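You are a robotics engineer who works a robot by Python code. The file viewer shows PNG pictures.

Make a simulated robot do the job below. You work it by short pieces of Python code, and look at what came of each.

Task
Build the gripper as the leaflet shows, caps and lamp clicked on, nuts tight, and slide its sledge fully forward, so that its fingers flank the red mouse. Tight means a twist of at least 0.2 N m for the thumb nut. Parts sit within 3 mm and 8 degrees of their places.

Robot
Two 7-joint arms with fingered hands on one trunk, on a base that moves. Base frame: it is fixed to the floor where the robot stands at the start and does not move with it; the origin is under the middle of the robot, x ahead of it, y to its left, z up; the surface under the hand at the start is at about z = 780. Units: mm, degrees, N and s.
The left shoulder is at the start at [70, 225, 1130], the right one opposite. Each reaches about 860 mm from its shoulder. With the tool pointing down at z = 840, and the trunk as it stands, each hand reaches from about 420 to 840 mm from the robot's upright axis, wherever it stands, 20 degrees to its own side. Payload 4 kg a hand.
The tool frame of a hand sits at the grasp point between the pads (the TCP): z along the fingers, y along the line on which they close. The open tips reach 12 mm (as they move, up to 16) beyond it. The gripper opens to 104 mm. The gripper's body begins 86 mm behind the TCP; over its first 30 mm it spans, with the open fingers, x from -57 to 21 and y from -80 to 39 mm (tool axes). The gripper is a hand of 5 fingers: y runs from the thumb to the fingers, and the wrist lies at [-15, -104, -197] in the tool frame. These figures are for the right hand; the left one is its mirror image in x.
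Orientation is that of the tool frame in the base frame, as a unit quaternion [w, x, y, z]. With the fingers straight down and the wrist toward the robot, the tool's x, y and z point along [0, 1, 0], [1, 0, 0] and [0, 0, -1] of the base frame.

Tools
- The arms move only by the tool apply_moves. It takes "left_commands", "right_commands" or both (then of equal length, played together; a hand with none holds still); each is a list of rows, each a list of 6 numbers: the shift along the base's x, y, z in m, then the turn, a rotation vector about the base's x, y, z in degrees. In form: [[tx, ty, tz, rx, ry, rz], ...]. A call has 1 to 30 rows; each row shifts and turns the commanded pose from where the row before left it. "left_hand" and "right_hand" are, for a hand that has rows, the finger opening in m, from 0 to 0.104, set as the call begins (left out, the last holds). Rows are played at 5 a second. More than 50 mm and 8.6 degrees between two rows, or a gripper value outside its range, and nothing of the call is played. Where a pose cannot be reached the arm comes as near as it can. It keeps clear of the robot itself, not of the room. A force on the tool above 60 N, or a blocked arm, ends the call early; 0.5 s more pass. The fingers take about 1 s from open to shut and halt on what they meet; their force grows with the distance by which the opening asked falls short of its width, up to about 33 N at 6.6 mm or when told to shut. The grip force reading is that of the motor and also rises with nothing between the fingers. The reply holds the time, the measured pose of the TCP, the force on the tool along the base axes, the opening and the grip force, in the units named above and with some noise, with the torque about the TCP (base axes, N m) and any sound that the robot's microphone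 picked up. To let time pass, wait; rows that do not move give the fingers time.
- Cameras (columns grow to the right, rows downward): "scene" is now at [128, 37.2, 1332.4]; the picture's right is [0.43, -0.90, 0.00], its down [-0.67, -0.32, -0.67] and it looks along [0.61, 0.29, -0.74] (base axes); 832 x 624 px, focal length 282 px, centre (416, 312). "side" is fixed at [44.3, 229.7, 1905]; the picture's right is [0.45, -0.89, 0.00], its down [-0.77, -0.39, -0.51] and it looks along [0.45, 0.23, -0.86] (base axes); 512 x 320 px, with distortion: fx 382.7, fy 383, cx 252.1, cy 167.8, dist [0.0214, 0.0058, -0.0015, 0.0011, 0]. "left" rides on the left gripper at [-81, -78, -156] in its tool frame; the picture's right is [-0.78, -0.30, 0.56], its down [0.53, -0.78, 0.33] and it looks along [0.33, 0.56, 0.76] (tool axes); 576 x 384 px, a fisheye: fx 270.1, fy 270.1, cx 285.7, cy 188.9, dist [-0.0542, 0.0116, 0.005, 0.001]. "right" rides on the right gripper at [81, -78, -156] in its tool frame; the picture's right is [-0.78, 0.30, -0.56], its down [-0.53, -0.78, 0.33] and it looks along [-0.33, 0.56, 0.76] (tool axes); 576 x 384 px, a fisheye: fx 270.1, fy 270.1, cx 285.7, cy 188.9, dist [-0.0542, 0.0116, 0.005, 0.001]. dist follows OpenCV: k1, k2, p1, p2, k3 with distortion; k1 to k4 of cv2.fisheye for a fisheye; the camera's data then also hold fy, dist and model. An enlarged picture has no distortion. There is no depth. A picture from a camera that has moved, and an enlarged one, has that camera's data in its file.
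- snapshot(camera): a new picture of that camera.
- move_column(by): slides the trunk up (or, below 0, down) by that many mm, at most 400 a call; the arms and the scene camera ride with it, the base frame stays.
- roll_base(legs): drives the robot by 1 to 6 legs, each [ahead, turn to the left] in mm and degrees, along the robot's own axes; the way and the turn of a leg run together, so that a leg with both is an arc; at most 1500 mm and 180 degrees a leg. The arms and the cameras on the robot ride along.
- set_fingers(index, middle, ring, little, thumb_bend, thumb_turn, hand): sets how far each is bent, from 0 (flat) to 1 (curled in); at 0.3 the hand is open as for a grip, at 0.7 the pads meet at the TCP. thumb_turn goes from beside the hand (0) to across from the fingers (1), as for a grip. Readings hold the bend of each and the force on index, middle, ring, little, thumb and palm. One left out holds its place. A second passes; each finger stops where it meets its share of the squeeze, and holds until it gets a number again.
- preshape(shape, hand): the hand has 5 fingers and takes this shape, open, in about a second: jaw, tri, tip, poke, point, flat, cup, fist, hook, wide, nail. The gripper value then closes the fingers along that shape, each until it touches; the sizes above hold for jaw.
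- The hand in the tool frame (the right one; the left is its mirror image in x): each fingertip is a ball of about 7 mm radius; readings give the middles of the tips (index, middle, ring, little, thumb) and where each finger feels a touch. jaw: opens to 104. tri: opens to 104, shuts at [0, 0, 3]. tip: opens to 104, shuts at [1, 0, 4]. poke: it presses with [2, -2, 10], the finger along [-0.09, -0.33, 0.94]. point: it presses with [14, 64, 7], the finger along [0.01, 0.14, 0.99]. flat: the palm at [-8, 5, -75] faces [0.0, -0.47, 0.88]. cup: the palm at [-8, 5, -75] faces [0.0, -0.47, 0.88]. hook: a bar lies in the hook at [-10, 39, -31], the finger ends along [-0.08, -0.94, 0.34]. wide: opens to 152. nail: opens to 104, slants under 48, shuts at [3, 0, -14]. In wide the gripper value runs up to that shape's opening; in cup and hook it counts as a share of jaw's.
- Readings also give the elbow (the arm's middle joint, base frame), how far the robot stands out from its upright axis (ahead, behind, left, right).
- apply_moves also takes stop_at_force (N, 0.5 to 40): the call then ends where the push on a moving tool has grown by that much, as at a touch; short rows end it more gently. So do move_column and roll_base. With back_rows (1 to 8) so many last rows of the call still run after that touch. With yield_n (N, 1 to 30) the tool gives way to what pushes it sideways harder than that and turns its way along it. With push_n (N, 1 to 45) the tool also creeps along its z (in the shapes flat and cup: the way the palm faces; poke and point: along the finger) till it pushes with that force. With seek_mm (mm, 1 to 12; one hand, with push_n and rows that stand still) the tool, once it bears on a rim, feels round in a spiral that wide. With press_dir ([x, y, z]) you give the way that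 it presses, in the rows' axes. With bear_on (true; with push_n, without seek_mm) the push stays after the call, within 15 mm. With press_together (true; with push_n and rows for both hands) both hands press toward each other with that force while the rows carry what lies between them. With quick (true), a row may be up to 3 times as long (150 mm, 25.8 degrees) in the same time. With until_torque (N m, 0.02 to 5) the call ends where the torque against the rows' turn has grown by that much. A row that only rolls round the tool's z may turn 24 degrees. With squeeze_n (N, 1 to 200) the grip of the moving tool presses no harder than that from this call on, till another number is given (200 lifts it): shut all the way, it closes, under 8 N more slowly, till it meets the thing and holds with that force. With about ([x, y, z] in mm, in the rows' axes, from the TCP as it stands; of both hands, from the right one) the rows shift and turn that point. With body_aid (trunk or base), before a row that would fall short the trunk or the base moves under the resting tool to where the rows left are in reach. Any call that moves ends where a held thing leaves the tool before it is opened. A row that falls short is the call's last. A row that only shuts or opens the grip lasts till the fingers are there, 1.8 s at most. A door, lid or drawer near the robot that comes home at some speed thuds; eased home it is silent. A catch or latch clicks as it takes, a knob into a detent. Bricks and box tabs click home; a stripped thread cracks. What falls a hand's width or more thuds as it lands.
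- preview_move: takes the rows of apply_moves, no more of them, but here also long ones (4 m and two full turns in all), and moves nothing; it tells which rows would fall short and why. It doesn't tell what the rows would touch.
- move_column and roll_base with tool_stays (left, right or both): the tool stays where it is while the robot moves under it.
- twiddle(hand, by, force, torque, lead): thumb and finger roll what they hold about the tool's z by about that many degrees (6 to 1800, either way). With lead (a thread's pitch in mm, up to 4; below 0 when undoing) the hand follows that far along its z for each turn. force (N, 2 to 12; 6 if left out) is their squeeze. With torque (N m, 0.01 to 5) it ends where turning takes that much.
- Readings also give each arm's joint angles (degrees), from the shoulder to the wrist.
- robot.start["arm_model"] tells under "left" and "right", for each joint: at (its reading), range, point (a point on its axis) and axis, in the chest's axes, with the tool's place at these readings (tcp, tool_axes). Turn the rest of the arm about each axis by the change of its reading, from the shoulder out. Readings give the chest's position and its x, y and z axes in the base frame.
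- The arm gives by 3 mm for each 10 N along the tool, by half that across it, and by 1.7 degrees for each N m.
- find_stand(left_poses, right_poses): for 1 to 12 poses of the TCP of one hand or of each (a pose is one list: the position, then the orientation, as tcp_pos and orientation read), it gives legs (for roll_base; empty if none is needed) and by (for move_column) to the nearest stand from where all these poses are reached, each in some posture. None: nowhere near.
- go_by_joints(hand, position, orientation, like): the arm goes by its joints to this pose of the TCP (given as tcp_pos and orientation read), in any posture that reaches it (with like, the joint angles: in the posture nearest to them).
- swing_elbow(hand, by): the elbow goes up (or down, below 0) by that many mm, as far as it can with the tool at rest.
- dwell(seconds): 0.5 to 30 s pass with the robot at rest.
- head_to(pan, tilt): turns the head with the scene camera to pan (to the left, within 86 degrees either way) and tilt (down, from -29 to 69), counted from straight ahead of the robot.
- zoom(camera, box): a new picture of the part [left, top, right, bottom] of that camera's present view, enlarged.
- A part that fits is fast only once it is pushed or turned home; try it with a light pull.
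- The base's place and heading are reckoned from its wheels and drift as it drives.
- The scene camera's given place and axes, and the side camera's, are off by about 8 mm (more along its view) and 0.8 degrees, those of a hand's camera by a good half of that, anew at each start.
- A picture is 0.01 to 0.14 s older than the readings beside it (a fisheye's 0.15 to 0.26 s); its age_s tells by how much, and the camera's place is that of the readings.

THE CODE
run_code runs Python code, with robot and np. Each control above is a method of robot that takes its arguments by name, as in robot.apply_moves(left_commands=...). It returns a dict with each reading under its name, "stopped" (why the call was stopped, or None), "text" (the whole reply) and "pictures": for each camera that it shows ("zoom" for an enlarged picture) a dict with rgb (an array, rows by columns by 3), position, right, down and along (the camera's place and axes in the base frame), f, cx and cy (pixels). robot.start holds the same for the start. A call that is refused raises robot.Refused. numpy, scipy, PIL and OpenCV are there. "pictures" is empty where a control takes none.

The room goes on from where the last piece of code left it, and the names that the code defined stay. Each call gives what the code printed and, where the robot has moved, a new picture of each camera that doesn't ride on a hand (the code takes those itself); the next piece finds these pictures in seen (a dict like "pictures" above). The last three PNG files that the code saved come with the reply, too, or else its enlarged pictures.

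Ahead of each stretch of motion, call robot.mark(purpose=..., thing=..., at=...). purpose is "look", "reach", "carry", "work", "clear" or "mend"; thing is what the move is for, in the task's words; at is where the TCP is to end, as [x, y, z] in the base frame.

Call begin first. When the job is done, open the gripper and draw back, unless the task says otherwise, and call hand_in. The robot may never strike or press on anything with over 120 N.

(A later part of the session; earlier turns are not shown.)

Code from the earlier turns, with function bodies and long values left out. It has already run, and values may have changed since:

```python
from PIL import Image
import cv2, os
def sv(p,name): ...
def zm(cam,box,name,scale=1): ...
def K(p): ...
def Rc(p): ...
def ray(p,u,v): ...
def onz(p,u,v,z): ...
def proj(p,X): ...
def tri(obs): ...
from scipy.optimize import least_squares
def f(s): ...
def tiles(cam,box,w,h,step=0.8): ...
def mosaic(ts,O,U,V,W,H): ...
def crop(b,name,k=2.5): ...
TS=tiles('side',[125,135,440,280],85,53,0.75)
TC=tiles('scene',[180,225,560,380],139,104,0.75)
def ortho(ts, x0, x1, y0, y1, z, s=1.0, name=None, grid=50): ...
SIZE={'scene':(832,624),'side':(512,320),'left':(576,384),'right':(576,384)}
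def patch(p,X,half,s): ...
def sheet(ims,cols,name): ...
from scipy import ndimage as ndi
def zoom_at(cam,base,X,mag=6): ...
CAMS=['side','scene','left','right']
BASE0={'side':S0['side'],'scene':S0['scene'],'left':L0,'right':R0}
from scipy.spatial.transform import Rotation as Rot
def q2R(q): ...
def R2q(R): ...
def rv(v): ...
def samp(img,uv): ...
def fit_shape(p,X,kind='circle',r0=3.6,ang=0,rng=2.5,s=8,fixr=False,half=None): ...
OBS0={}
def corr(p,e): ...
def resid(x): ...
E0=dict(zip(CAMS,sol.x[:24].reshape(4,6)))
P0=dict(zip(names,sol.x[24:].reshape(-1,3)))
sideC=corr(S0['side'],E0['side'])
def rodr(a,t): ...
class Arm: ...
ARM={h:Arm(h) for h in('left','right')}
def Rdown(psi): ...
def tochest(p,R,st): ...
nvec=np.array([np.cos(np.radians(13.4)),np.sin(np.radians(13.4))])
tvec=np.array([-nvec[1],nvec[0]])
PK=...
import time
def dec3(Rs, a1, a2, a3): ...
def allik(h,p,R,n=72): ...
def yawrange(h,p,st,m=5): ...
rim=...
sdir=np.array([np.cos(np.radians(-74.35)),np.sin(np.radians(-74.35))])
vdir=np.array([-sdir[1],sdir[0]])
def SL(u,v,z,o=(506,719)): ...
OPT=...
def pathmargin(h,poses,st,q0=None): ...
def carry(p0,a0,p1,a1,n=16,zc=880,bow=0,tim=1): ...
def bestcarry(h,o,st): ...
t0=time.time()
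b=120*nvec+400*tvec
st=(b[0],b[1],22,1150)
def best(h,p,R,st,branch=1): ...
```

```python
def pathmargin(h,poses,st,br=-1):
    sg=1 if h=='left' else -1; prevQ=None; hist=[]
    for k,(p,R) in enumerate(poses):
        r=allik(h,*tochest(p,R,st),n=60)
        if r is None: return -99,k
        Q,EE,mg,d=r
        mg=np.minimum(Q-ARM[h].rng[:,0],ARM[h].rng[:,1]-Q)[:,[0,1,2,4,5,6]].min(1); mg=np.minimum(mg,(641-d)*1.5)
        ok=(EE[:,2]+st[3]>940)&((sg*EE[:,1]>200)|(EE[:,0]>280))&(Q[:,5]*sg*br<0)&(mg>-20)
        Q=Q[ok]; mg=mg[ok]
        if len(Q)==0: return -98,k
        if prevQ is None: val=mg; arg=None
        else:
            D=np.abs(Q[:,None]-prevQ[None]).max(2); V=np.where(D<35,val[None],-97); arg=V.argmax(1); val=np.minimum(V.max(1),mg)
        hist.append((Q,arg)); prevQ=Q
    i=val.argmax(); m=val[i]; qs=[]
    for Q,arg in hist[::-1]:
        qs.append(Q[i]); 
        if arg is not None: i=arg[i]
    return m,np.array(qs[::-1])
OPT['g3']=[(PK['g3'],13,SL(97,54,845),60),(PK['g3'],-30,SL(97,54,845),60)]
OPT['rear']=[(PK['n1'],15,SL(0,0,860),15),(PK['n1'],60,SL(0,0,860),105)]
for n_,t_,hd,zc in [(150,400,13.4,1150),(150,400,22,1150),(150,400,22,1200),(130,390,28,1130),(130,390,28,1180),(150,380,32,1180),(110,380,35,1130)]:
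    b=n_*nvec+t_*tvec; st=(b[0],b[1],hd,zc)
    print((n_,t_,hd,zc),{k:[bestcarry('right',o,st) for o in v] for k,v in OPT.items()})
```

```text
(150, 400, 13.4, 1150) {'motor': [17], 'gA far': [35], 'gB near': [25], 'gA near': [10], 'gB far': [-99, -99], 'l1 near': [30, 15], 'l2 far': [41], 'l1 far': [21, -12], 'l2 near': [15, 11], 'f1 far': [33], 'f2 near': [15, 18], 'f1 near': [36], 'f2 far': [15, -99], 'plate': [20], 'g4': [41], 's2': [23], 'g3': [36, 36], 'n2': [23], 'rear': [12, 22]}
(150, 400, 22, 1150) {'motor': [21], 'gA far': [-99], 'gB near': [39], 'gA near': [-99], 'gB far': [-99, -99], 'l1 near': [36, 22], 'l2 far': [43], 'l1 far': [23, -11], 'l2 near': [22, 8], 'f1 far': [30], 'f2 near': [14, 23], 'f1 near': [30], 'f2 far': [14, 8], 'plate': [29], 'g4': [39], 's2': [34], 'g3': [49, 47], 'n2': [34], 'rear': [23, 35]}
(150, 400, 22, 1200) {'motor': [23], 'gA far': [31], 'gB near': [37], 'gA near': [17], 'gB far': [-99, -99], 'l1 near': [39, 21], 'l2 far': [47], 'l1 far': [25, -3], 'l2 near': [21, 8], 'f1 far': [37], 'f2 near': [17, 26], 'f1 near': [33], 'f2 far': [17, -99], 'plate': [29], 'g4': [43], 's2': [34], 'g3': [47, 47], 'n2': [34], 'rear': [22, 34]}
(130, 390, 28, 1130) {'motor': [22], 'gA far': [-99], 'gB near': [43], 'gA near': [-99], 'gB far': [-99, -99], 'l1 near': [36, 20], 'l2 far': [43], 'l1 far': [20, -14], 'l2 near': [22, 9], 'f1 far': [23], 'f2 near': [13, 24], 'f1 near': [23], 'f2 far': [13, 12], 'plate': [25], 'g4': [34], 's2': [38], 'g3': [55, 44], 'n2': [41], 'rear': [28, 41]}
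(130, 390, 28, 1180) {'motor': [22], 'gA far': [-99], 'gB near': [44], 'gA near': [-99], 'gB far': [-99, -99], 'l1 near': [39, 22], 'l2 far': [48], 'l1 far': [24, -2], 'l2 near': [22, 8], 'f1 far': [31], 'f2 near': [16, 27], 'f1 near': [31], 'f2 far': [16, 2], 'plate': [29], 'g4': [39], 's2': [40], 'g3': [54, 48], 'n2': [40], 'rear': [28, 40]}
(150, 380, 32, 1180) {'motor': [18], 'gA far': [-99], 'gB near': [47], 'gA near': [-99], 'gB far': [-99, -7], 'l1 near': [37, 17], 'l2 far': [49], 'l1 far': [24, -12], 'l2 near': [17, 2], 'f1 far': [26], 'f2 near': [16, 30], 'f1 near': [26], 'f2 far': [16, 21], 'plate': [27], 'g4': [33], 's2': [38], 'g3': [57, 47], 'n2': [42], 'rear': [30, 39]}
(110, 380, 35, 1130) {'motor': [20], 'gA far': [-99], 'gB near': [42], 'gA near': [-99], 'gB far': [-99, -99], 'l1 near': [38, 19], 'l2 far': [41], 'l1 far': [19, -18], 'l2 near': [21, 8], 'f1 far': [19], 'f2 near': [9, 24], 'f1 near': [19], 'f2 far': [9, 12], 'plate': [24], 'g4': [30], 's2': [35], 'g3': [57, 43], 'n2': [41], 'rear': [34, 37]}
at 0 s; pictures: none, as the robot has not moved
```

```python
print(onz(sideC,75/2.5,800/2.5,0),onz(sideC,180/2.5,635/2.5,0))
robot.mark(purpose='look',thing='the floor to the left, before driving',at=[375,380,1058])
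r=robot.head_to(pan=80,tilt=35); print(r['text'])
```

```text
[-158.14 1295.33    0.  ] [ 174.41 1332.4     0.  ]
time: 1.6
left_tcp_pos: [374.9, 380.0, 1057.8]
left_orientation: [0.001, 0.707, 0.707, 0.0]
left_contact_force: [-0.9, -0.1, 0.0]
left_ft_torque: [-0.01, 0.0, 0.0]
left_gripper_width: 104.0
left_grasp_force: 0.1
left_shape: jaw
left_bend: [0.3, 0.3, 0.3, 0.3, 0.3, 0.97]
left_finger forces: [0.0, 0.0, 0.0, 0.1, 0.1, 0.0]
left_fingertips: [[-6.7, 57.7, 2.6], [10.8, 58.7, 3.6], [27.6, 60.6, -0.4], [42.2, 56.9, -19.0], [0.0, -58.9, 1.6]]
left_joint angles: [7.0, 72.1, 34.5, 133.2, 80.8, -102.9, 32.6]
left_elbow: [97.4, 542.9, 1040.8]
right_tcp_pos: [559.7, -44.8, 1096.7]
right_orientation: [0.0, 0.707, 0.707, 0.0]
right_contact_force: [1.0, -0.4, -0.4]
right_ft_torque: [0.0, -0.04, -0.01]
right_gripper_width: 103.7
right_grasp_force: 0.1
right_shape: jaw
right_bend: [0.3, 0.3, 0.3, 0.3, 0.3, 0.97]
right_finger forces: [0.0, 0.1, 0.0, 0.0, 0.1, 0.0]
right_fingertips: [[6.2, 58.5, 3.8], [-10.8, 59.3, 4.9], [-28.1, 58.9, 0.3], [-43.5, 57.5, -18.3], [0.1, -58.9, 1.6]]
right_joint angles: [96.5, 22.7, -68.8, 98.1, -117.0, 101.2, -112.6]
right_elbow: [380.2, -336.1, 1170.0]
trunk travel left (down, up): [-625.0, 315.0]
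robot x, y, heading: [-1.2, -0.1, -0.0]
stands out: [636.0, 270.0, 618.0, 406.0]
chest position: [0.3, 0.6, 1130.0]
chest axes: [[1.0, 0.0, -0.0001], [0.0, 1.0, -0.0001], [0.0001, 0.0001, 1.0]]
head pan, tilt: [79.9, 35.0]
at 2 s; pictures: scene, side
```

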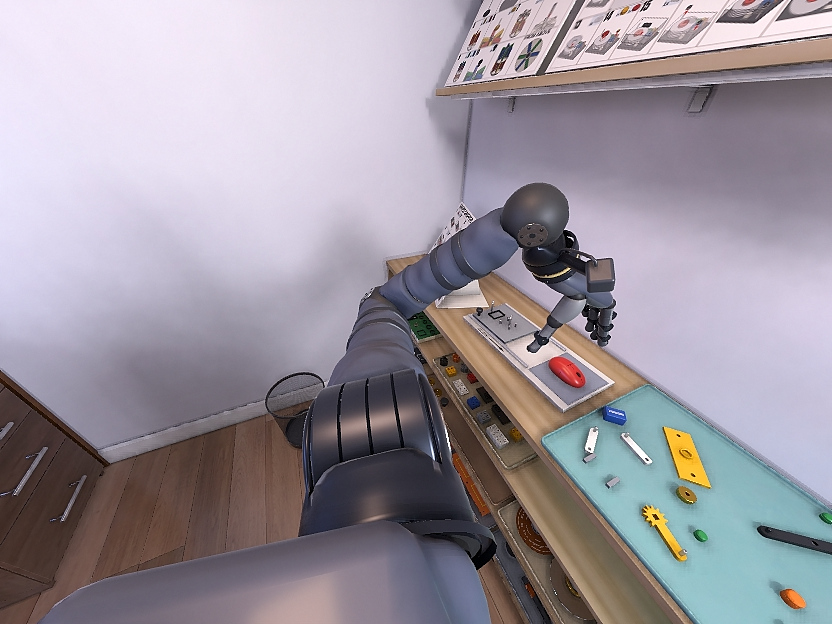

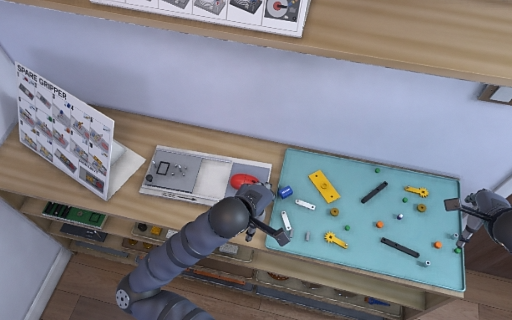

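```python
S1=seen['scene']; S1c=corr(S1,E0['scene'])
for nm,uv in dict(cab1=(108,465),cab2=(55,585),wall=(265,415),binbase=(296,438)).items(): print(nm,onz(S1c,*uv,0))
print('cab top',onz(S1c,0,372,800))
OBS1={}; ims=[]
for n in ['ph1','ph2','l1','l2','n1','f2a','f2b','gA']:
    p=zoom_at('scene',S1c,P0[n]); pc=corr(p,E0['scene'])
    if n[0]=='g': Y,r_,vis=fit_shape(pc,P0[n],'sq',4.3,ang=-5,half=8,rng=3,s=8)
    else: Y,r_,vis=fit_shape(pc,P0[n],r0=3.4,half=8,rng=3,s=8)
    OBS1[n]=(p,proj(pc,Y)[0]); ims.append(vis); print(n,Y-P0[n],r_)
sheet(ims,8,'a.png')
p=zoom_at('scene',S1c,[490,750,830]); sv(p,'b.png'); ZS1=p
```

```text
cab1 [-1217.8   1021.94     0.  ]
cab2 [-1113.78   582.99     0.  ]
wall [-560.96 1174.98    0.  ]
binbase [-372.59 1003.47    0.  ]
cab top [-895.99  798.33  800.  ]
ph1 [-5.7  -0.77  0.  ] -7.998860946100225e-05
ph2 [-6.48  3.65  0.  ] -0.0002274484289508786
l1 [-3.39 -3.4   0.  ] 3.000269550012946
l2 [-2.05 -1.67  0.  ] 2.518234423629388
n1 [ 4.02 -4.29  0.  ] -0.00019415820446936138
f2a [-2.2  2.6  0. ] 3.4
f2b [-3.25  2.86  0.  ] 3.5005608103959567
gA [ 1.05 -0.17  0.  ] 4.345167106047441
at 2 s; pictures: a.png, b.png
```

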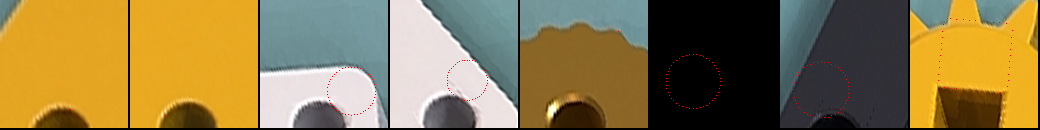

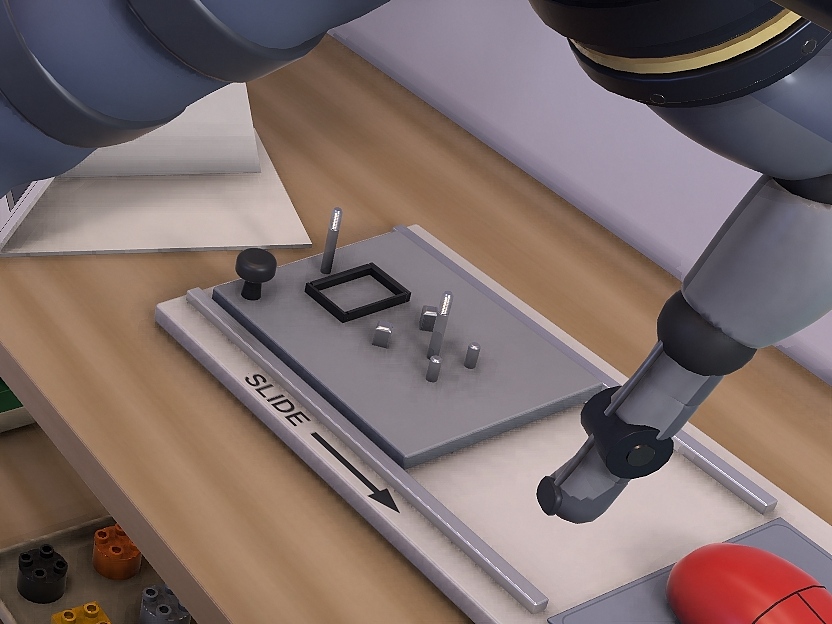

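```python
for n in list(OBS1):
    p=OBS1[n][0]; pc=corr(p,E0['scene']); X=P0[n]+np.array([-8,0.5,0])
    if n=='f2a': del OBS1[n]; continue
    if n[0]=='g': Y,r_,vis=fit_shape(pc,X,'sq',4.3,ang=-5,half=8,rng=3,s=8,fixr=True)
    else: Y,r_,vis=fit_shape(pc,X,r0=3.4,half=8,rng=3,s=8,fixr=True)
    OBS1[n]=(p,proj(pc,Y)[0]); print(n,Y-P0[n],r_)
n1_=np.cross(ray(sideC,0,18/2.5),ray(sideC,1279/2.5,208/2.5))
for uv in[(437,95),(650,76),(830,58)]:
    d=ray(S1c,*uv); o=S1c['position']; X=o+d*((sideC['position']-o)@n1_)/(d@n1_); print(X,X[:2]@nvec)
```

```text
ph1 [-9.18  0.33  0.  ] 3.4
ph2 [-8.55  0.73  0.  ] 3.4
l1 [-7.89  0.56  0.  ] 3.4
l2 [-7.14  0.51  0.  ] 3.4
n1 [-7.95  0.86  0.  ] 3.4
f2b [-9.36  1.37  0.  ] 3.4
gA [-7.22  0.81  0.  ] 4.3
[ 348.81 1200.61 1408.05] 617.5501063080183
[ 518.23  568.87 1404.82] 635.9606673557719
[ 562.75  396.8  1405.39] 639.3856267934179
at 2 s; pictures: none, as the robot has not moved
```

```python
robot.mark(purpose='reach',thing='the stand in front of the sledge and the tray',at=[247,919,1058])
r=robot.roll_base(legs=[[0,84.2],[428,0],[0,-62.2]]); print(r['text'])
r=robot.head_to(pan=-15,tilt=52); print(r['head pan, tilt'])
```

```text
time: 11.1
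left_tcp_pos: [242.2, 925.8, 1057.3]
left_orientation: [0.001, 0.555, 0.832, 0.0]
left_contact_force: [-0.4, -0.5, 0.5]
left_ft_torque: [-0.03, -0.02, 0.0]
left_gripper_width: 104.0
left_grasp_force: 0.1
left_shape: jaw
left_bend: [0.3, 0.3, 0.3, 0.3, 0.3, 0.97]
left_finger forces: [0.0, 0.0, 0.0, 0.1, 0.0, 0.0]
left_fingertips: [[-6.7, 57.7, 2.6], [10.8, 58.7, 3.6], [27.6, 60.6, -0.4], [42.2, 56.9, -19.0], [0.0, -58.9, 1.6]]
left_joint angles: [7.1, 72.2, 34.4, 133.2, 80.8, -102.8, 32.6]
left_elbow: [-74.7, 968.4, 1043.5]
right_tcp_pos: [576.8, 604.2, 1097.1]
right_orientation: [-0.001, 0.555, 0.832, 0.0]
right_contact_force: [-0.6, -0.1, 0.8]
right_ft_torque: [-0.01, 0.03, -0.01]
right_gripper_width: 103.7
right_grasp_force: 0.2
right_shape: jaw
right_bend: [0.3, 0.3, 0.3, 0.3, 0.3, 0.97]
right_finger forces: [0.0, 0.0, 0.1, 0.0, 0.0, 0.0]
right_fingertips: [[6.2, 58.5, 3.8], [-10.8, 59.3, 4.9], [-28.1, 58.9, 0.3], [-43.5, 57.5, -18.3], [0.1, -58.9, 1.6]]
right_joint angles: [96.5, 22.7, -68.8, 98.1, -117.0, 101.1, -112.6]
right_elbow: [522.2, 267.1, 1172.5]
trunk travel left (down, up): [-625.0, 315.0]
robot x, y, heading: [41.4, 428.1, 22.4]
stands out: [636.0, 270.0, 618.0, 406.0]
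chest position: [43.6, 429.7, 1129.4]
chest axes: [[0.9231, 0.3845, -0.0001], [-0.3845, 0.9231, -0.0003], [0.0, 0.0003, 1.0]]
head pan, tilt: [79.9, 35.0]
[-15.0, 52.1]
at 13 s; pictures: scene, side
```

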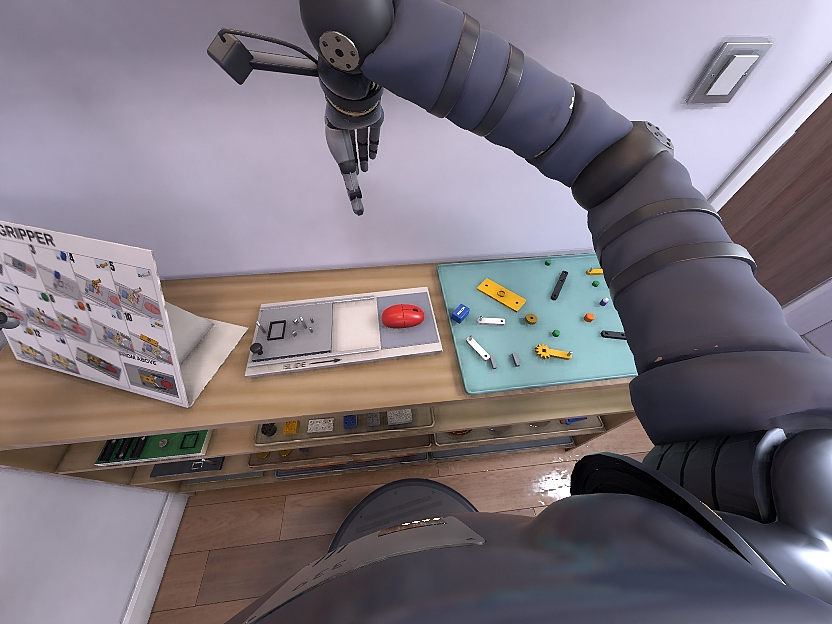

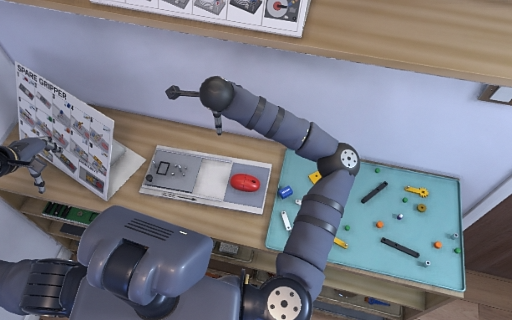

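```python
S2=seen['scene']; r2=r
p=zm('scene',[100,345,200,420],'a.png',1.5)
L2=robot.snapshot(camera='left')['pictures']['left']; R2=robot.snapshot(camera='right')['pictures']['right']
Image.fromarray(L2['rgb']).resize((1152,768),Image.LANCZOS).save('b.png'); Image.fromarray(R2['rgb']).resize((1152,768),Image.LANCZOS).save('c.png')
```

```text
a.png 8.32 times; it has an f, cx and cy of its own 2344.3
at 13 s; pictures: a.png, b.png, c.png
```

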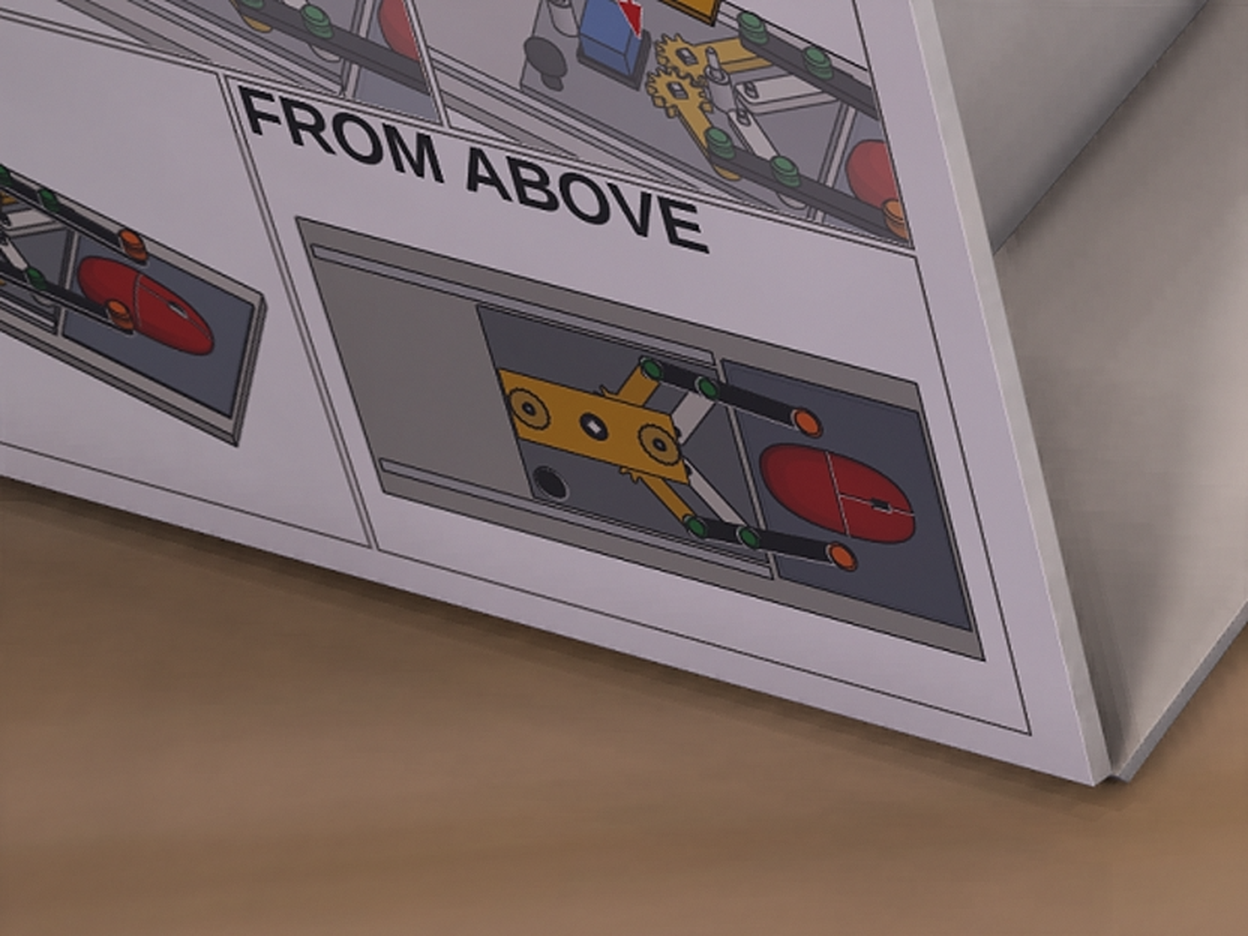

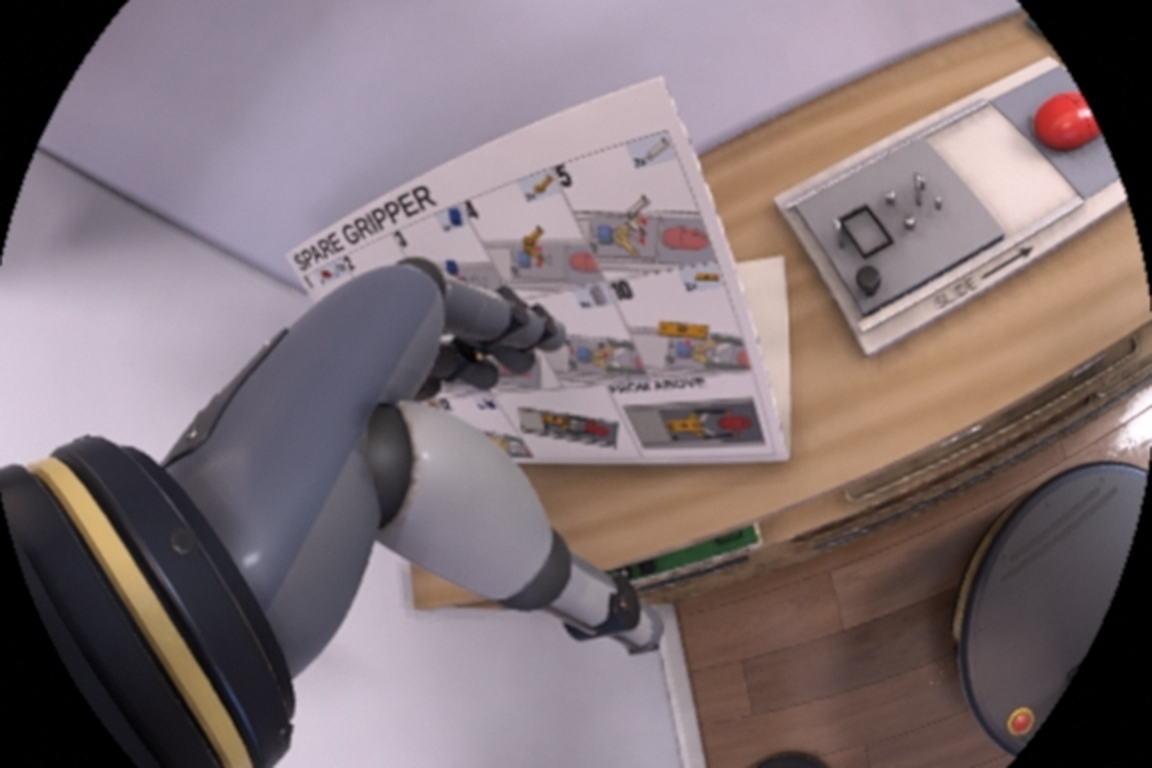

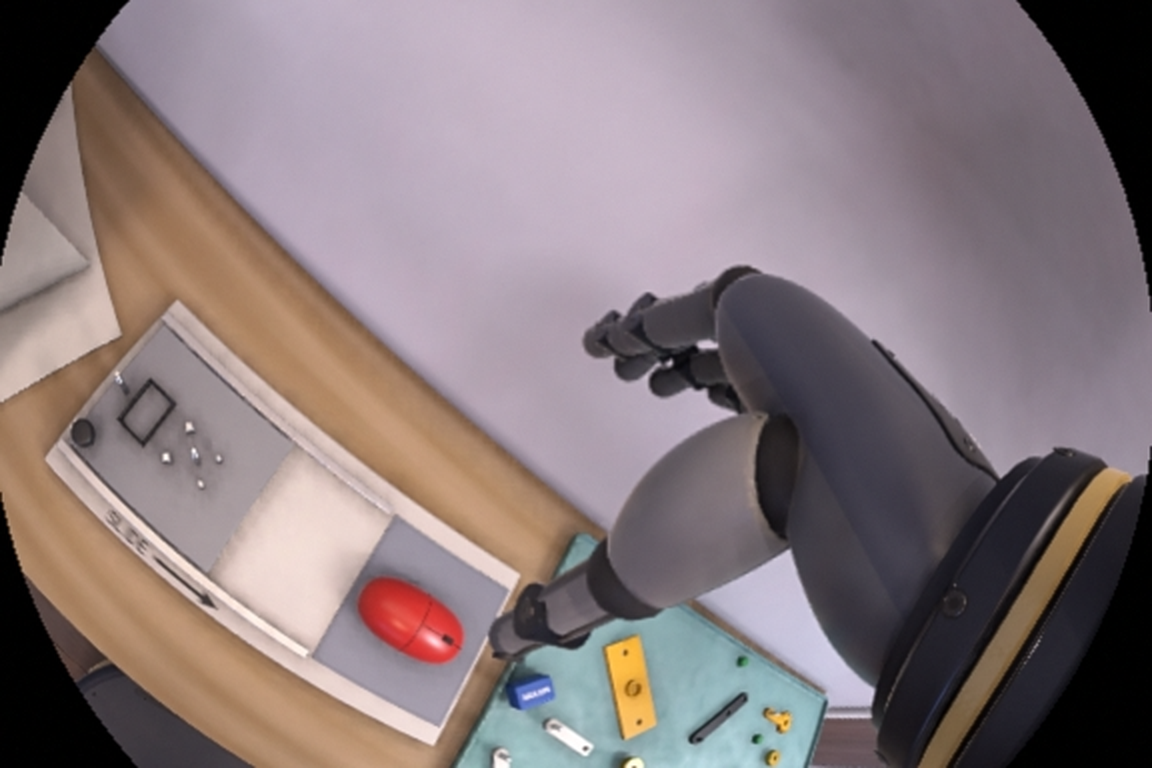

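```python
VIEWS={}  # id -> dict(cam, epoch, base)
OBS=[]    # (view id, point name, zoom picture (no rgb), uv, sigma mm)
PTS={n:P0[n].copy() for n in P0}
def light(p): return {k:v for k,v in p.items() if k!='rgb'}
for c in CAMS: VIEWS[c+'0']=dict(cam=c,epoch=0,base=BASE0[c])
for (n,c),(p,uv) in OBS0.items():
    if (n,c)==('s2','left'): continue
    OBS.append((c+'0',n,light(p),uv,0.15 if p['f']>900 else 0.5))
VIEWS['scene1']=dict(cam='scene',epoch=0,base=S1)
for n,(p,uv) in OBS1.items(): OBS.append(('scene1',n,light(p),uv,0.2))
VIEWS['scene2']=dict(cam='scene',epoch=1,base=S2); VIEWS['left2']=dict(cam='left',epoch=1,base=L2); VIEWS['right2']=dict(cam='right',epoch=1,base=R2)
E=dict(E0)
S2c=corr(S2,E['scene']); L2c=corr(L2,E['left']); R2c=corr(R2,E['right'])
for n in PTS: PTS[n]=P0[n].copy()
BF={'arrow':np.array([431,634,812.]),'slide':np.array([410,716,812.]),'pad1':np.array([606,587,812.5]),'pad2':np.array([639,473,812.5]),'pad3':np.array([471,549,812.5]),'pad4':np.array([504,434,812.5])}
Z2={}
for vid,bc in(('scene2',S2c),('left2',L2c),('right2',R2c)):
    cam=VIEWS[vid]['cam']
    for n,X in list(PTS.items())+list(BF.items())+[('sl1',np.array([485,790,825.])),('sl2',np.array([500,735,830.])),('knob',np.array([427,800,835.]))]:
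        u,v=proj(bc,X)[0]; W,H=SIZE[cam]
        if (X-bc['position'])@bc['along']<50 or not(10<u<W-10 and 10<v<H-10): continue
        try: Z2[vid,n]=zoom_at(cam,bc,X)
        except Exception as e: print(vid,n,e)
ims=[]
allp={**PTS,**BF}
for vid in('scene2','right2','left2'):
    for n,X in allp.items():
        ims.append(patch(corr(Z2[vid,n],E[VIEWS[vid]['cam']]),X,20,3.5) if (vid,n) in Z2 else np.zeros((10,10,3),np.uint8))
sheet(ims,10,'a.png')
```

```text
at 13 s; pictures: a.png
```

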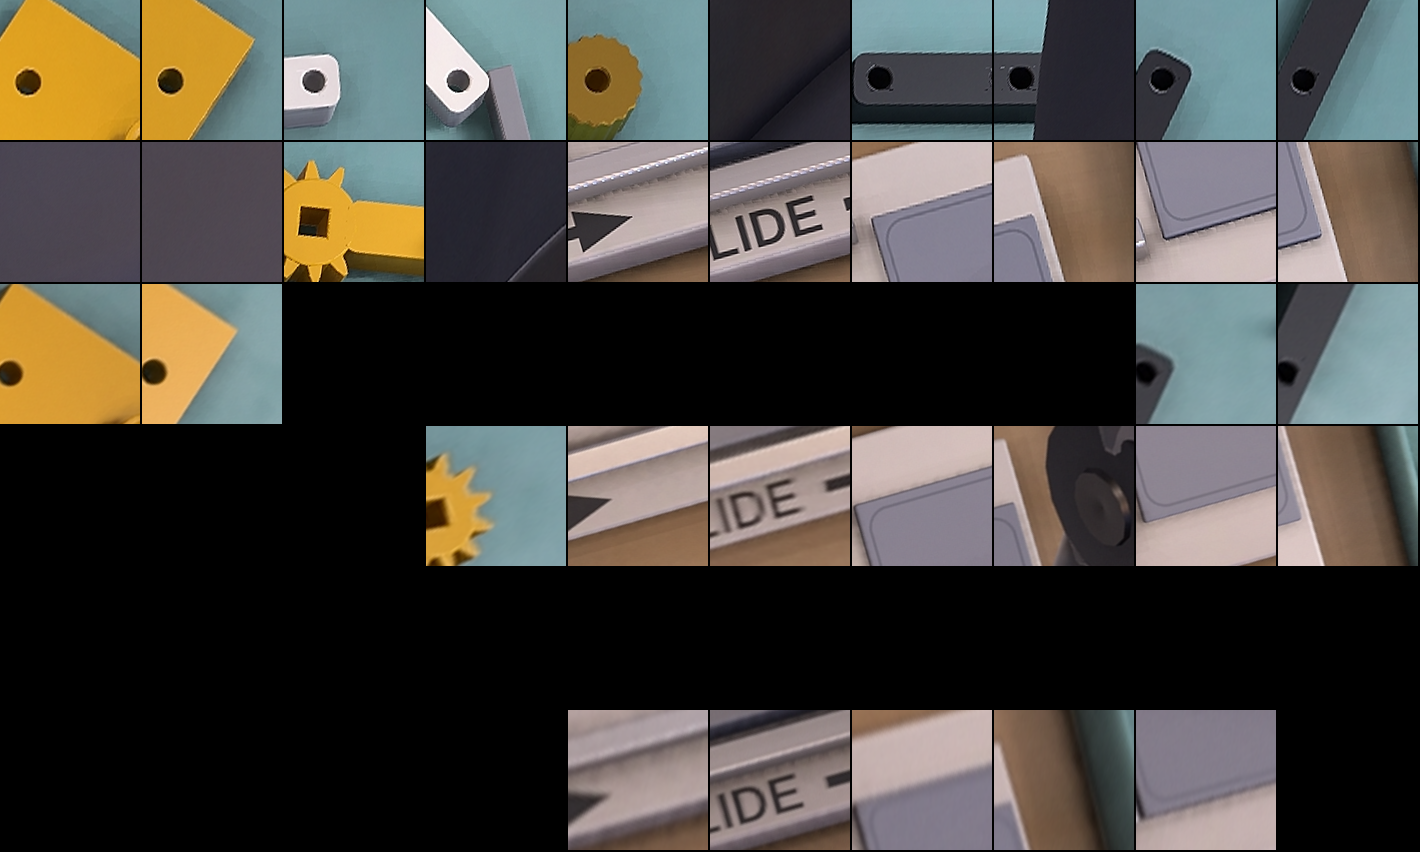

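```python
def gray(im): return np.log(im.astype(np.float32).mean(2)+10)
def match(tpl,p,X,half,rng,s=6):
    im=patch(p,X,half+rng,s); a=ndi.gaussian_filter(gray(im),1.0); b=ndi.gaussian_filter(gray(tpl),1.0)
    c=cv2.matchTemplate(a,b,cv2.TM_CCOEFF_NORMED); i,j=np.unravel_index(c.argmax(),c.shape)
    di=dj=0
    if 0<i<c.shape[0]-1: di=.5*(c[i-1,j]-c[i+1,j])/(c[i-1,j]-2*c[i,j]+c[i+1,j])
    if 0<j<c.shape[1]-1: dj=.5*(c[i,j-1]-c[i,j+1])/(c[i,j-1]-2*c[i,j]+c[i,j+1])
    return np.array([X[0]-((i+di)/s-rng),X[1]-((j+dj)/s-rng),X[2]]),float(c.max())
off={'scene2':np.array([-3,11.5,0]),'right2':np.array([-5,17,0]),'left2':np.array([-6,16,0])}
ims=[]
for vid,ns in(('scene2',['ph1','ph2','l1','l2','n1','f1a','f1b','f2a','f2b','gA']),('right2',['ph1','ph2','f2a','f2b','gB'])):
    for n in ns:
        p=Z2[vid,n]; pc=corr(p,E[VIEWS[vid]['cam']]); X=P0[n]+off[vid]
        if n[0]=='g': Y,r_,vis=fit_shape(pc,X,'sq',4.25,ang=-5 if n=='gA' else 11,half=8,rng=2.4,s=7,fixr=True)
        else: Y,r_,vis=fit_shape(pc,X,r0=3.4,half=8,rng=2.4,s=7,fixr=True)
        OBS.append((vid,n,light(p),proj(pc,Y)[0],0.2)); ims.append(vis)
TPL={}
BF2={'arrow':np.array([430,644,812.]),'slide':np.array([409,724,812.]),'pad1':np.array([603,597,812.5]),'pad3':np.array([467,559,812.5]),'pad2':np.array([635,482,812.5]),'pad4':np.array([499,444,812.5])}
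HALF={'arrow':7,'slide':7,'pad1':6,'pad3':6,'pad2':5,'pad4':5}
def besttile(ts,X):
    return min(ts,key=lambda p:np.abs(proj(p,X)[0]/np.array(p['rgb'].shape[1::-1])-.5).max())
for n,X in BF2.items():
    p=Z2['scene2',n]; pc=corr(p,E['scene']); TPL[n]=patch(pc,X,HALF[n],6); OBS.append(('scene2',n,light(p),proj(pc,X)[0],0.2)); PTS[n]=X.copy(); ims.append(TPL[n])
    X0=X-off['scene2']
    cand=[('right2',Z2.get(('right2',n)),X+[-2,5,0]),('left2',Z2.get(('left2',n)),X+[-3,5,0]),('side0',besttile(TS,X0),X0),('scene0',besttile(TC,X0),X0),('scene1',ZS1,X0+[-8,0,0])]
    for vid,p,Xg in cand:
        if p is None: continue
        pc=corr(p,E[VIEWS[vid]['cam']]); Y,c=match(TPL[n],pc,Xg,HALF[n],5)
        print(n,vid,(Y-Xg).round(1),round(c,2),round(p['f']))
        if c>0.8 and np.abs(Y-Xg).max()<4.5: OBS.append((vid,n,light(p),proj(pc,Y)[0],0.25 if p['f']>700 else 0.6))
sheet(ims,11,'a.png')
```

```text
arrow right2 [2.4 1.  0. ] 0.92 623
arrow left2 [-0.1  1.9  0. ] 0.9 281
arrow side0 [1.4 2.2 0. ] 0.98 2309
arrow scene0 [0.8 0.4 0. ] 0.97 1687
arrow scene1 [1.4 0.5 0. ] 0.98 1690
slide right2 [2.4 0.7 0. ] 0.7 290
slide left2 [0.1 0.1 0. ] 0.9 661
slide side0 [1.5 2.3 0. ] 0.95 2309
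slide scene0 [1.  1.1 0. ] 0.95 1687
slide scene1 [1.6 0.8 0. ] 0.92 1690
pad1 right2 [1.1 0.1 0. ] 0.91 1272
pad1 left2 [-2.   0.4  0. ] 0.84 336
pad1 side0 [1.3 0.4 0. ] 0.93 2306
pad1 scene0 [1.4 0.3 0. ] 0.89 1687
pad1 scene1 [ 0.7 -0.5  0. ] 0.91 1690
pad3 right2 [2.4 0.8 0. ] 0.63 779
pad3 left2 [0.1 1.3 0. ] 0.53 300
pad3 side0 [ 0.4 -3.   0. ] 0.13 2306
pad3 scene0 [ 0.6 -0.2  0. ] 0.8 1687
pad3 scene1 [-0.3  5.   0. ] 0.04 1690
pad2 right2 [0.9 1.2 0. ] 0.92 1230
pad2 left2 [-3.3  2.9  0. ] 0.79 343
pad2 side0 [ 1.3 -0.9  0. ] 0.85 2311
pad2 scene0 [ 1.5 -2.7  0. ] 0.67 1687
pad2 scene1 [5. 5. 0.] 0.0 1690
pad4 right2 [2.3 1.5 0. ] 0.67 946
pad4 side0 [ 2.8 -5.   0. ] 0.39 2306
pad4 scene0 [ 0.8 -2.8  0. ] 0.78 1687
pad4 scene1 [5. 5. 0.] 0.0 1690
at 13 s; pictures: a.png
```

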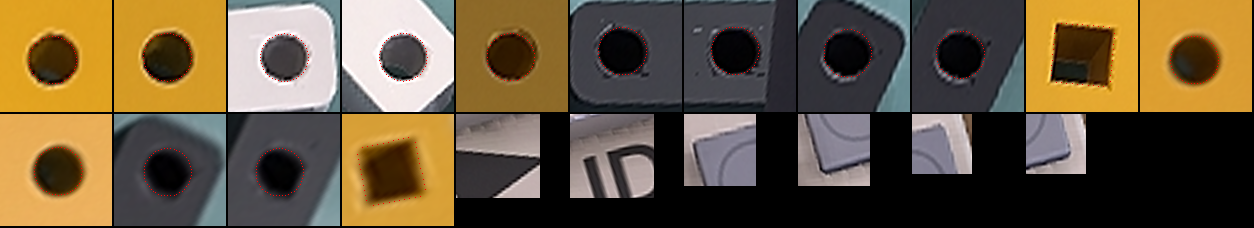

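```python
from scipy.sparse import lil_matrix
LEVEL=[['l1','l2','f1a','f1b','f2a','f2b','gA','gB'],['arrow','slide'],['n1','n2'],['s1','s2']]
T01=np.array([-3,13,0.,0,0,0]); VE={}
def toepoch1(p,T):
    q=dict(p); Rz=rv([T[3],T[4],T[2]]); c=np.array([550,400,800.])
    q['position']=Rz@(np.array(p['position'])-c)+c+np.array([T[0],T[1],T[5]])
    q['right'],q['down'],q['along']=Rc(p)@Rz.T; return q
def camfix(p,vid=None):
    cam=p.get('cam') or VIEWS[vid]['cam']; e=E[cam]+VE.get(vid,0)
    q=corr(p,e)
    if cam=='side' or (vid and VIEWS[vid]['epoch']==0): q=toepoch1(q,T01)
    return q
def ba(verbose=True):
    global T01
    vids=[v for v in VIEWS if any(o[0]==v for o in OBS)]; names=[n for n in PTS if sum(o[1]==n for o in OBS)>=1]
    vi=np.array([vids.index(o[0]) for o in OBS]); pi=np.array([names.index(o[1]) for o in OBS])
    nrm=np.array([[(o[3][0]-o[2]['cx'])/o[2]['f'],(o[3][1]-o[2]['cy'])/o[2]['f']] for o in OBS]); sg=np.array([o[4] for o in OBS])
    d=np.c_[nrm,np.ones(len(OBS))]; d/=np.linalg.norm(d,axis=1)[:,None]
    e1=np.cross(d,[0,1,0]); e1/=np.linalg.norm(e1,axis=1)[:,None]; e2=np.cross(d,e1)
    P_=np.array([o[2]['position'] for o in OBS],float); R_=np.array([Rc(o[2]) for o in OBS])
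    ci=np.array([CAMS.index(VIEWS[v]['cam']) for v in vids]); ep0=np.array([VIEWS[v]['epoch']==0 for v in vids])[vi]
    nv=len(vids); X0=np.array([PTS[n] for n in names])
    sv_=np.array([[1e-3]*6 if VIEWS[v]['cam']=='side' else [.3]*3+[.08]*3 if VIEWS[v]['cam']=='scene' else [.15]*3+[.05]*3 for v in vids])
    def res(x):
        Ec=x[:24].reshape(4,6); T=x[24:30]; V=x[30:30+6*nv].reshape(nv,6); X=x[30+6*nv:].reshape(-1,3)
        e=(Ec[ci]+V)[vi]; Xo=X[pi].copy()
        Rz=rv([T[3],T[4],T[2]]); c=np.array([550,400,800.])
        Xo[ep0]=(Xo[ep0]-c-np.array([T[0],T[1],T[5]]))@Rz+c
        cc=np.einsum('nij,nj->ni',R_,Xo-P_)-e[:,:3]; cc=Rot.from_rotvec(-np.radians(e[:,3:])).apply(cc)
        out=[(cc*e1).sum(1)/sg,(cc*e2).sum(1)/sg]
        out.append((Ec/np.array([[5,5,8,.5,.5,.5]]*2+[[3,3,5,.3,.3,.3]]*2)).ravel()); out.append((V/sv_).ravel())
        out.append(T/np.array([30,30,2,.03,.03,.3]))
        for g in LEVEL:
            z=X[[names.index(n) for n in g if n in names],2]; out.append((z-z.mean())/.12)
        out.append((X[:,2]-X0[:,2])/20)
        return np.concatenate(out)
    x0=np.r_[np.array([E[c] for c in CAMS]).ravel(),T01,np.array([VE.get(v,np.zeros(6)) for v in vids]).ravel(),X0.ravel()]
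    s=least_squares(res,x0,loss='soft_l1',f_scale=2.0,x_scale='jac',max_nfev=40); x=s.x
    for i,c in enumerate(CAMS): E[c]=x[6*i:6*i+6]
    T01=x[24:30]
    for i,v in enumerate(vids): VE[v]=x[30+6*i:36+6*i]
    for i,n in enumerate(names): PTS[n]=x[30+6*nv+3*i:33+6*nv+3*i]
    N=len(OBS); rr=np.hypot(s.fun[:N],s.fun[N:2*N]); sd=np.sqrt(np.diag(np.linalg.inv(s.jac.T@s.jac)))
    if verbose:
        print('rms',np.sqrt(np.mean(rr**2)/2).round(2),'bad',[(o[0],o[1],round(float(r),1)) for o,r in zip(OBS,rr) if r>3.5])
        for i,c in enumerate(CAMS): print(c,E[c],'+-',sd[6*i:6*i+6])
        print('T',T01)
    return {n:sd[30+6*nv+3*i:33+6*nv+3*i] for i,n in enumerate(names)}
for n in P0: PTS[n]=P0[n]+[-3,13,0]
sd=ba()
for n in PTS: print(n,PTS[n],sd.get(n))
print({v:VE[v].round(2) for v in VE})
for i in range(3):
    p=robot.snapshot(camera='right')['pictures']['right']; print(p['position'],np.round(p['along'],4).tolist())
```

```text
rms 0.47 bad []
side [ 3.26  0.81 -4.54 -0.19 -0.19  0.09] +- [1.77 2.63 3.13 0.1  0.1  0.14]
scene [ 6.69 -1.53 -3.95 -0.22  0.71 -0.1 ] +- [0.69 1.61 1.56 0.07 0.12 0.12]
left [-0.13  1.71 -2.64 -0.18  0.22 -0.16] +- [1.7  1.49 2.28 0.13 0.11 0.14]
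right [ 0.54  4.78  2.21  0.09  0.39 -0.18] +- [1.72 2.   2.1  0.13 0.11 0.13]
T [-2.69 10.28  0.16 -0.   -0.01 -0.05]
ph1 [686.34 331.21 801.  ] [3.24 1.95 3.31]
ph2 [638.63 258.62 800.94] [3.04 2.01 3.31]
l1 [575.26 299.21 803.2 ] [2.69 1.76 3.3 ]
l2 [478.02 338.38 803.2 ] [2.21 1.46 3.3 ]
n1 [589.88 231.29 808.64] [2.81 1.99 3.28]
n2 [726.35  -4.59 808.64] [3.69 3.11 3.28]
f1a [572.89  66.88 803.2 ] [2.9  2.56 3.29]
f1b [573.02  31.17 803.19] [2.95 2.71 3.29]
f2a [760.05 121.43 803.2 ] [3.73 2.7  3.3 ]
f2b [727.82 136.63 803.25] [3.56 2.58 3.3 ]
s1 [556.3  -61.89 818.54] [3.01 3.08 3.26]
s2 [ 676.75 -114.01  818.57] [3.6  3.49 3.26]
gA [508.12 212.95 803.21] [2.45 1.89 3.29]
gB [785.03   5.1  803.2 ] [3.96 3.18 3.3 ]
arrow [429.26 644.47 804.67] [2.   1.48 3.32]
slide [407.76 725.24 804.71] [1.96 1.74 3.32]
pad1 [603.74 596.23 805.88] [2.81 1.72 3.31]
pad3 [462.78 556.56 812.5 ] [11.44  4.19 20.  ]
pad2 [637.37 479.83 804.35] [2.97 1.69 3.34]
pad4 [495.07 441.47 812.5 ] [12.7   1.41 20.  ]
{'side0': array([ 0.,  0., -0., -0., -0.,  0.]), 'scene0': array([ 0.11,  0.12, -0.1 , -0.03,  0.  , -0.  ]), 'left0': array([ 0.03, -0.01, -0.02,  0.01,  0.04, -0.  ]), 'right0': array([-0.04, -0.05, -0.  ,  0.02,  0.01,  0.02]), 'scene1': array([ 0.02, -0.02,  0.12,  0.04,  0.01,  0.  ]), 'scene2': array([-0.11, -0.11, -0.03, -0.01,  0.  , -0.  ]), 'left2': array([-0.03,  0.02,  0.02, -0.01, -0.03, -0.  ]), 'right2': array([ 0.04,  0.06,  0.  , -0.02,  0.  , -0.03])}
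[ 473.6  649.8 1252.8] [0.6412, -0.0954, -0.7614]
[ 473.6  649.8 1252.8] [0.6412, -0.0954, -0.7614]
[ 473.6  649.8 1252.8] [0.6412, -0.0954, -0.7614]
at 13 s; pictures: none, as the robot has not moved
```

```python
ims=[]
for vid in('scene2','right2','left2'):
    for n in('sl1','sl2'):
        ims.append(cv2.resize(Z2[vid,n]['rgb'],None,fx=1 if vid=='scene2' else 1,fy=1))
        print(vid,n,Z2[vid,n]['f'])
Image.fromarray(Z2['scene2','sl1']['rgb']).resize((1664,1248),Image.LANCZOS).save('a.png')
sheet(ims[2:],2,'b.png')
```

```text
scene2 sl1 1690.6
scene2 sl2 1690.2
right2 sl1 673.4
right2 sl2 780.4
left2 sl1 886.3
left2 sl2 698.8
at 13 s; pictures: a.png, b.png
```

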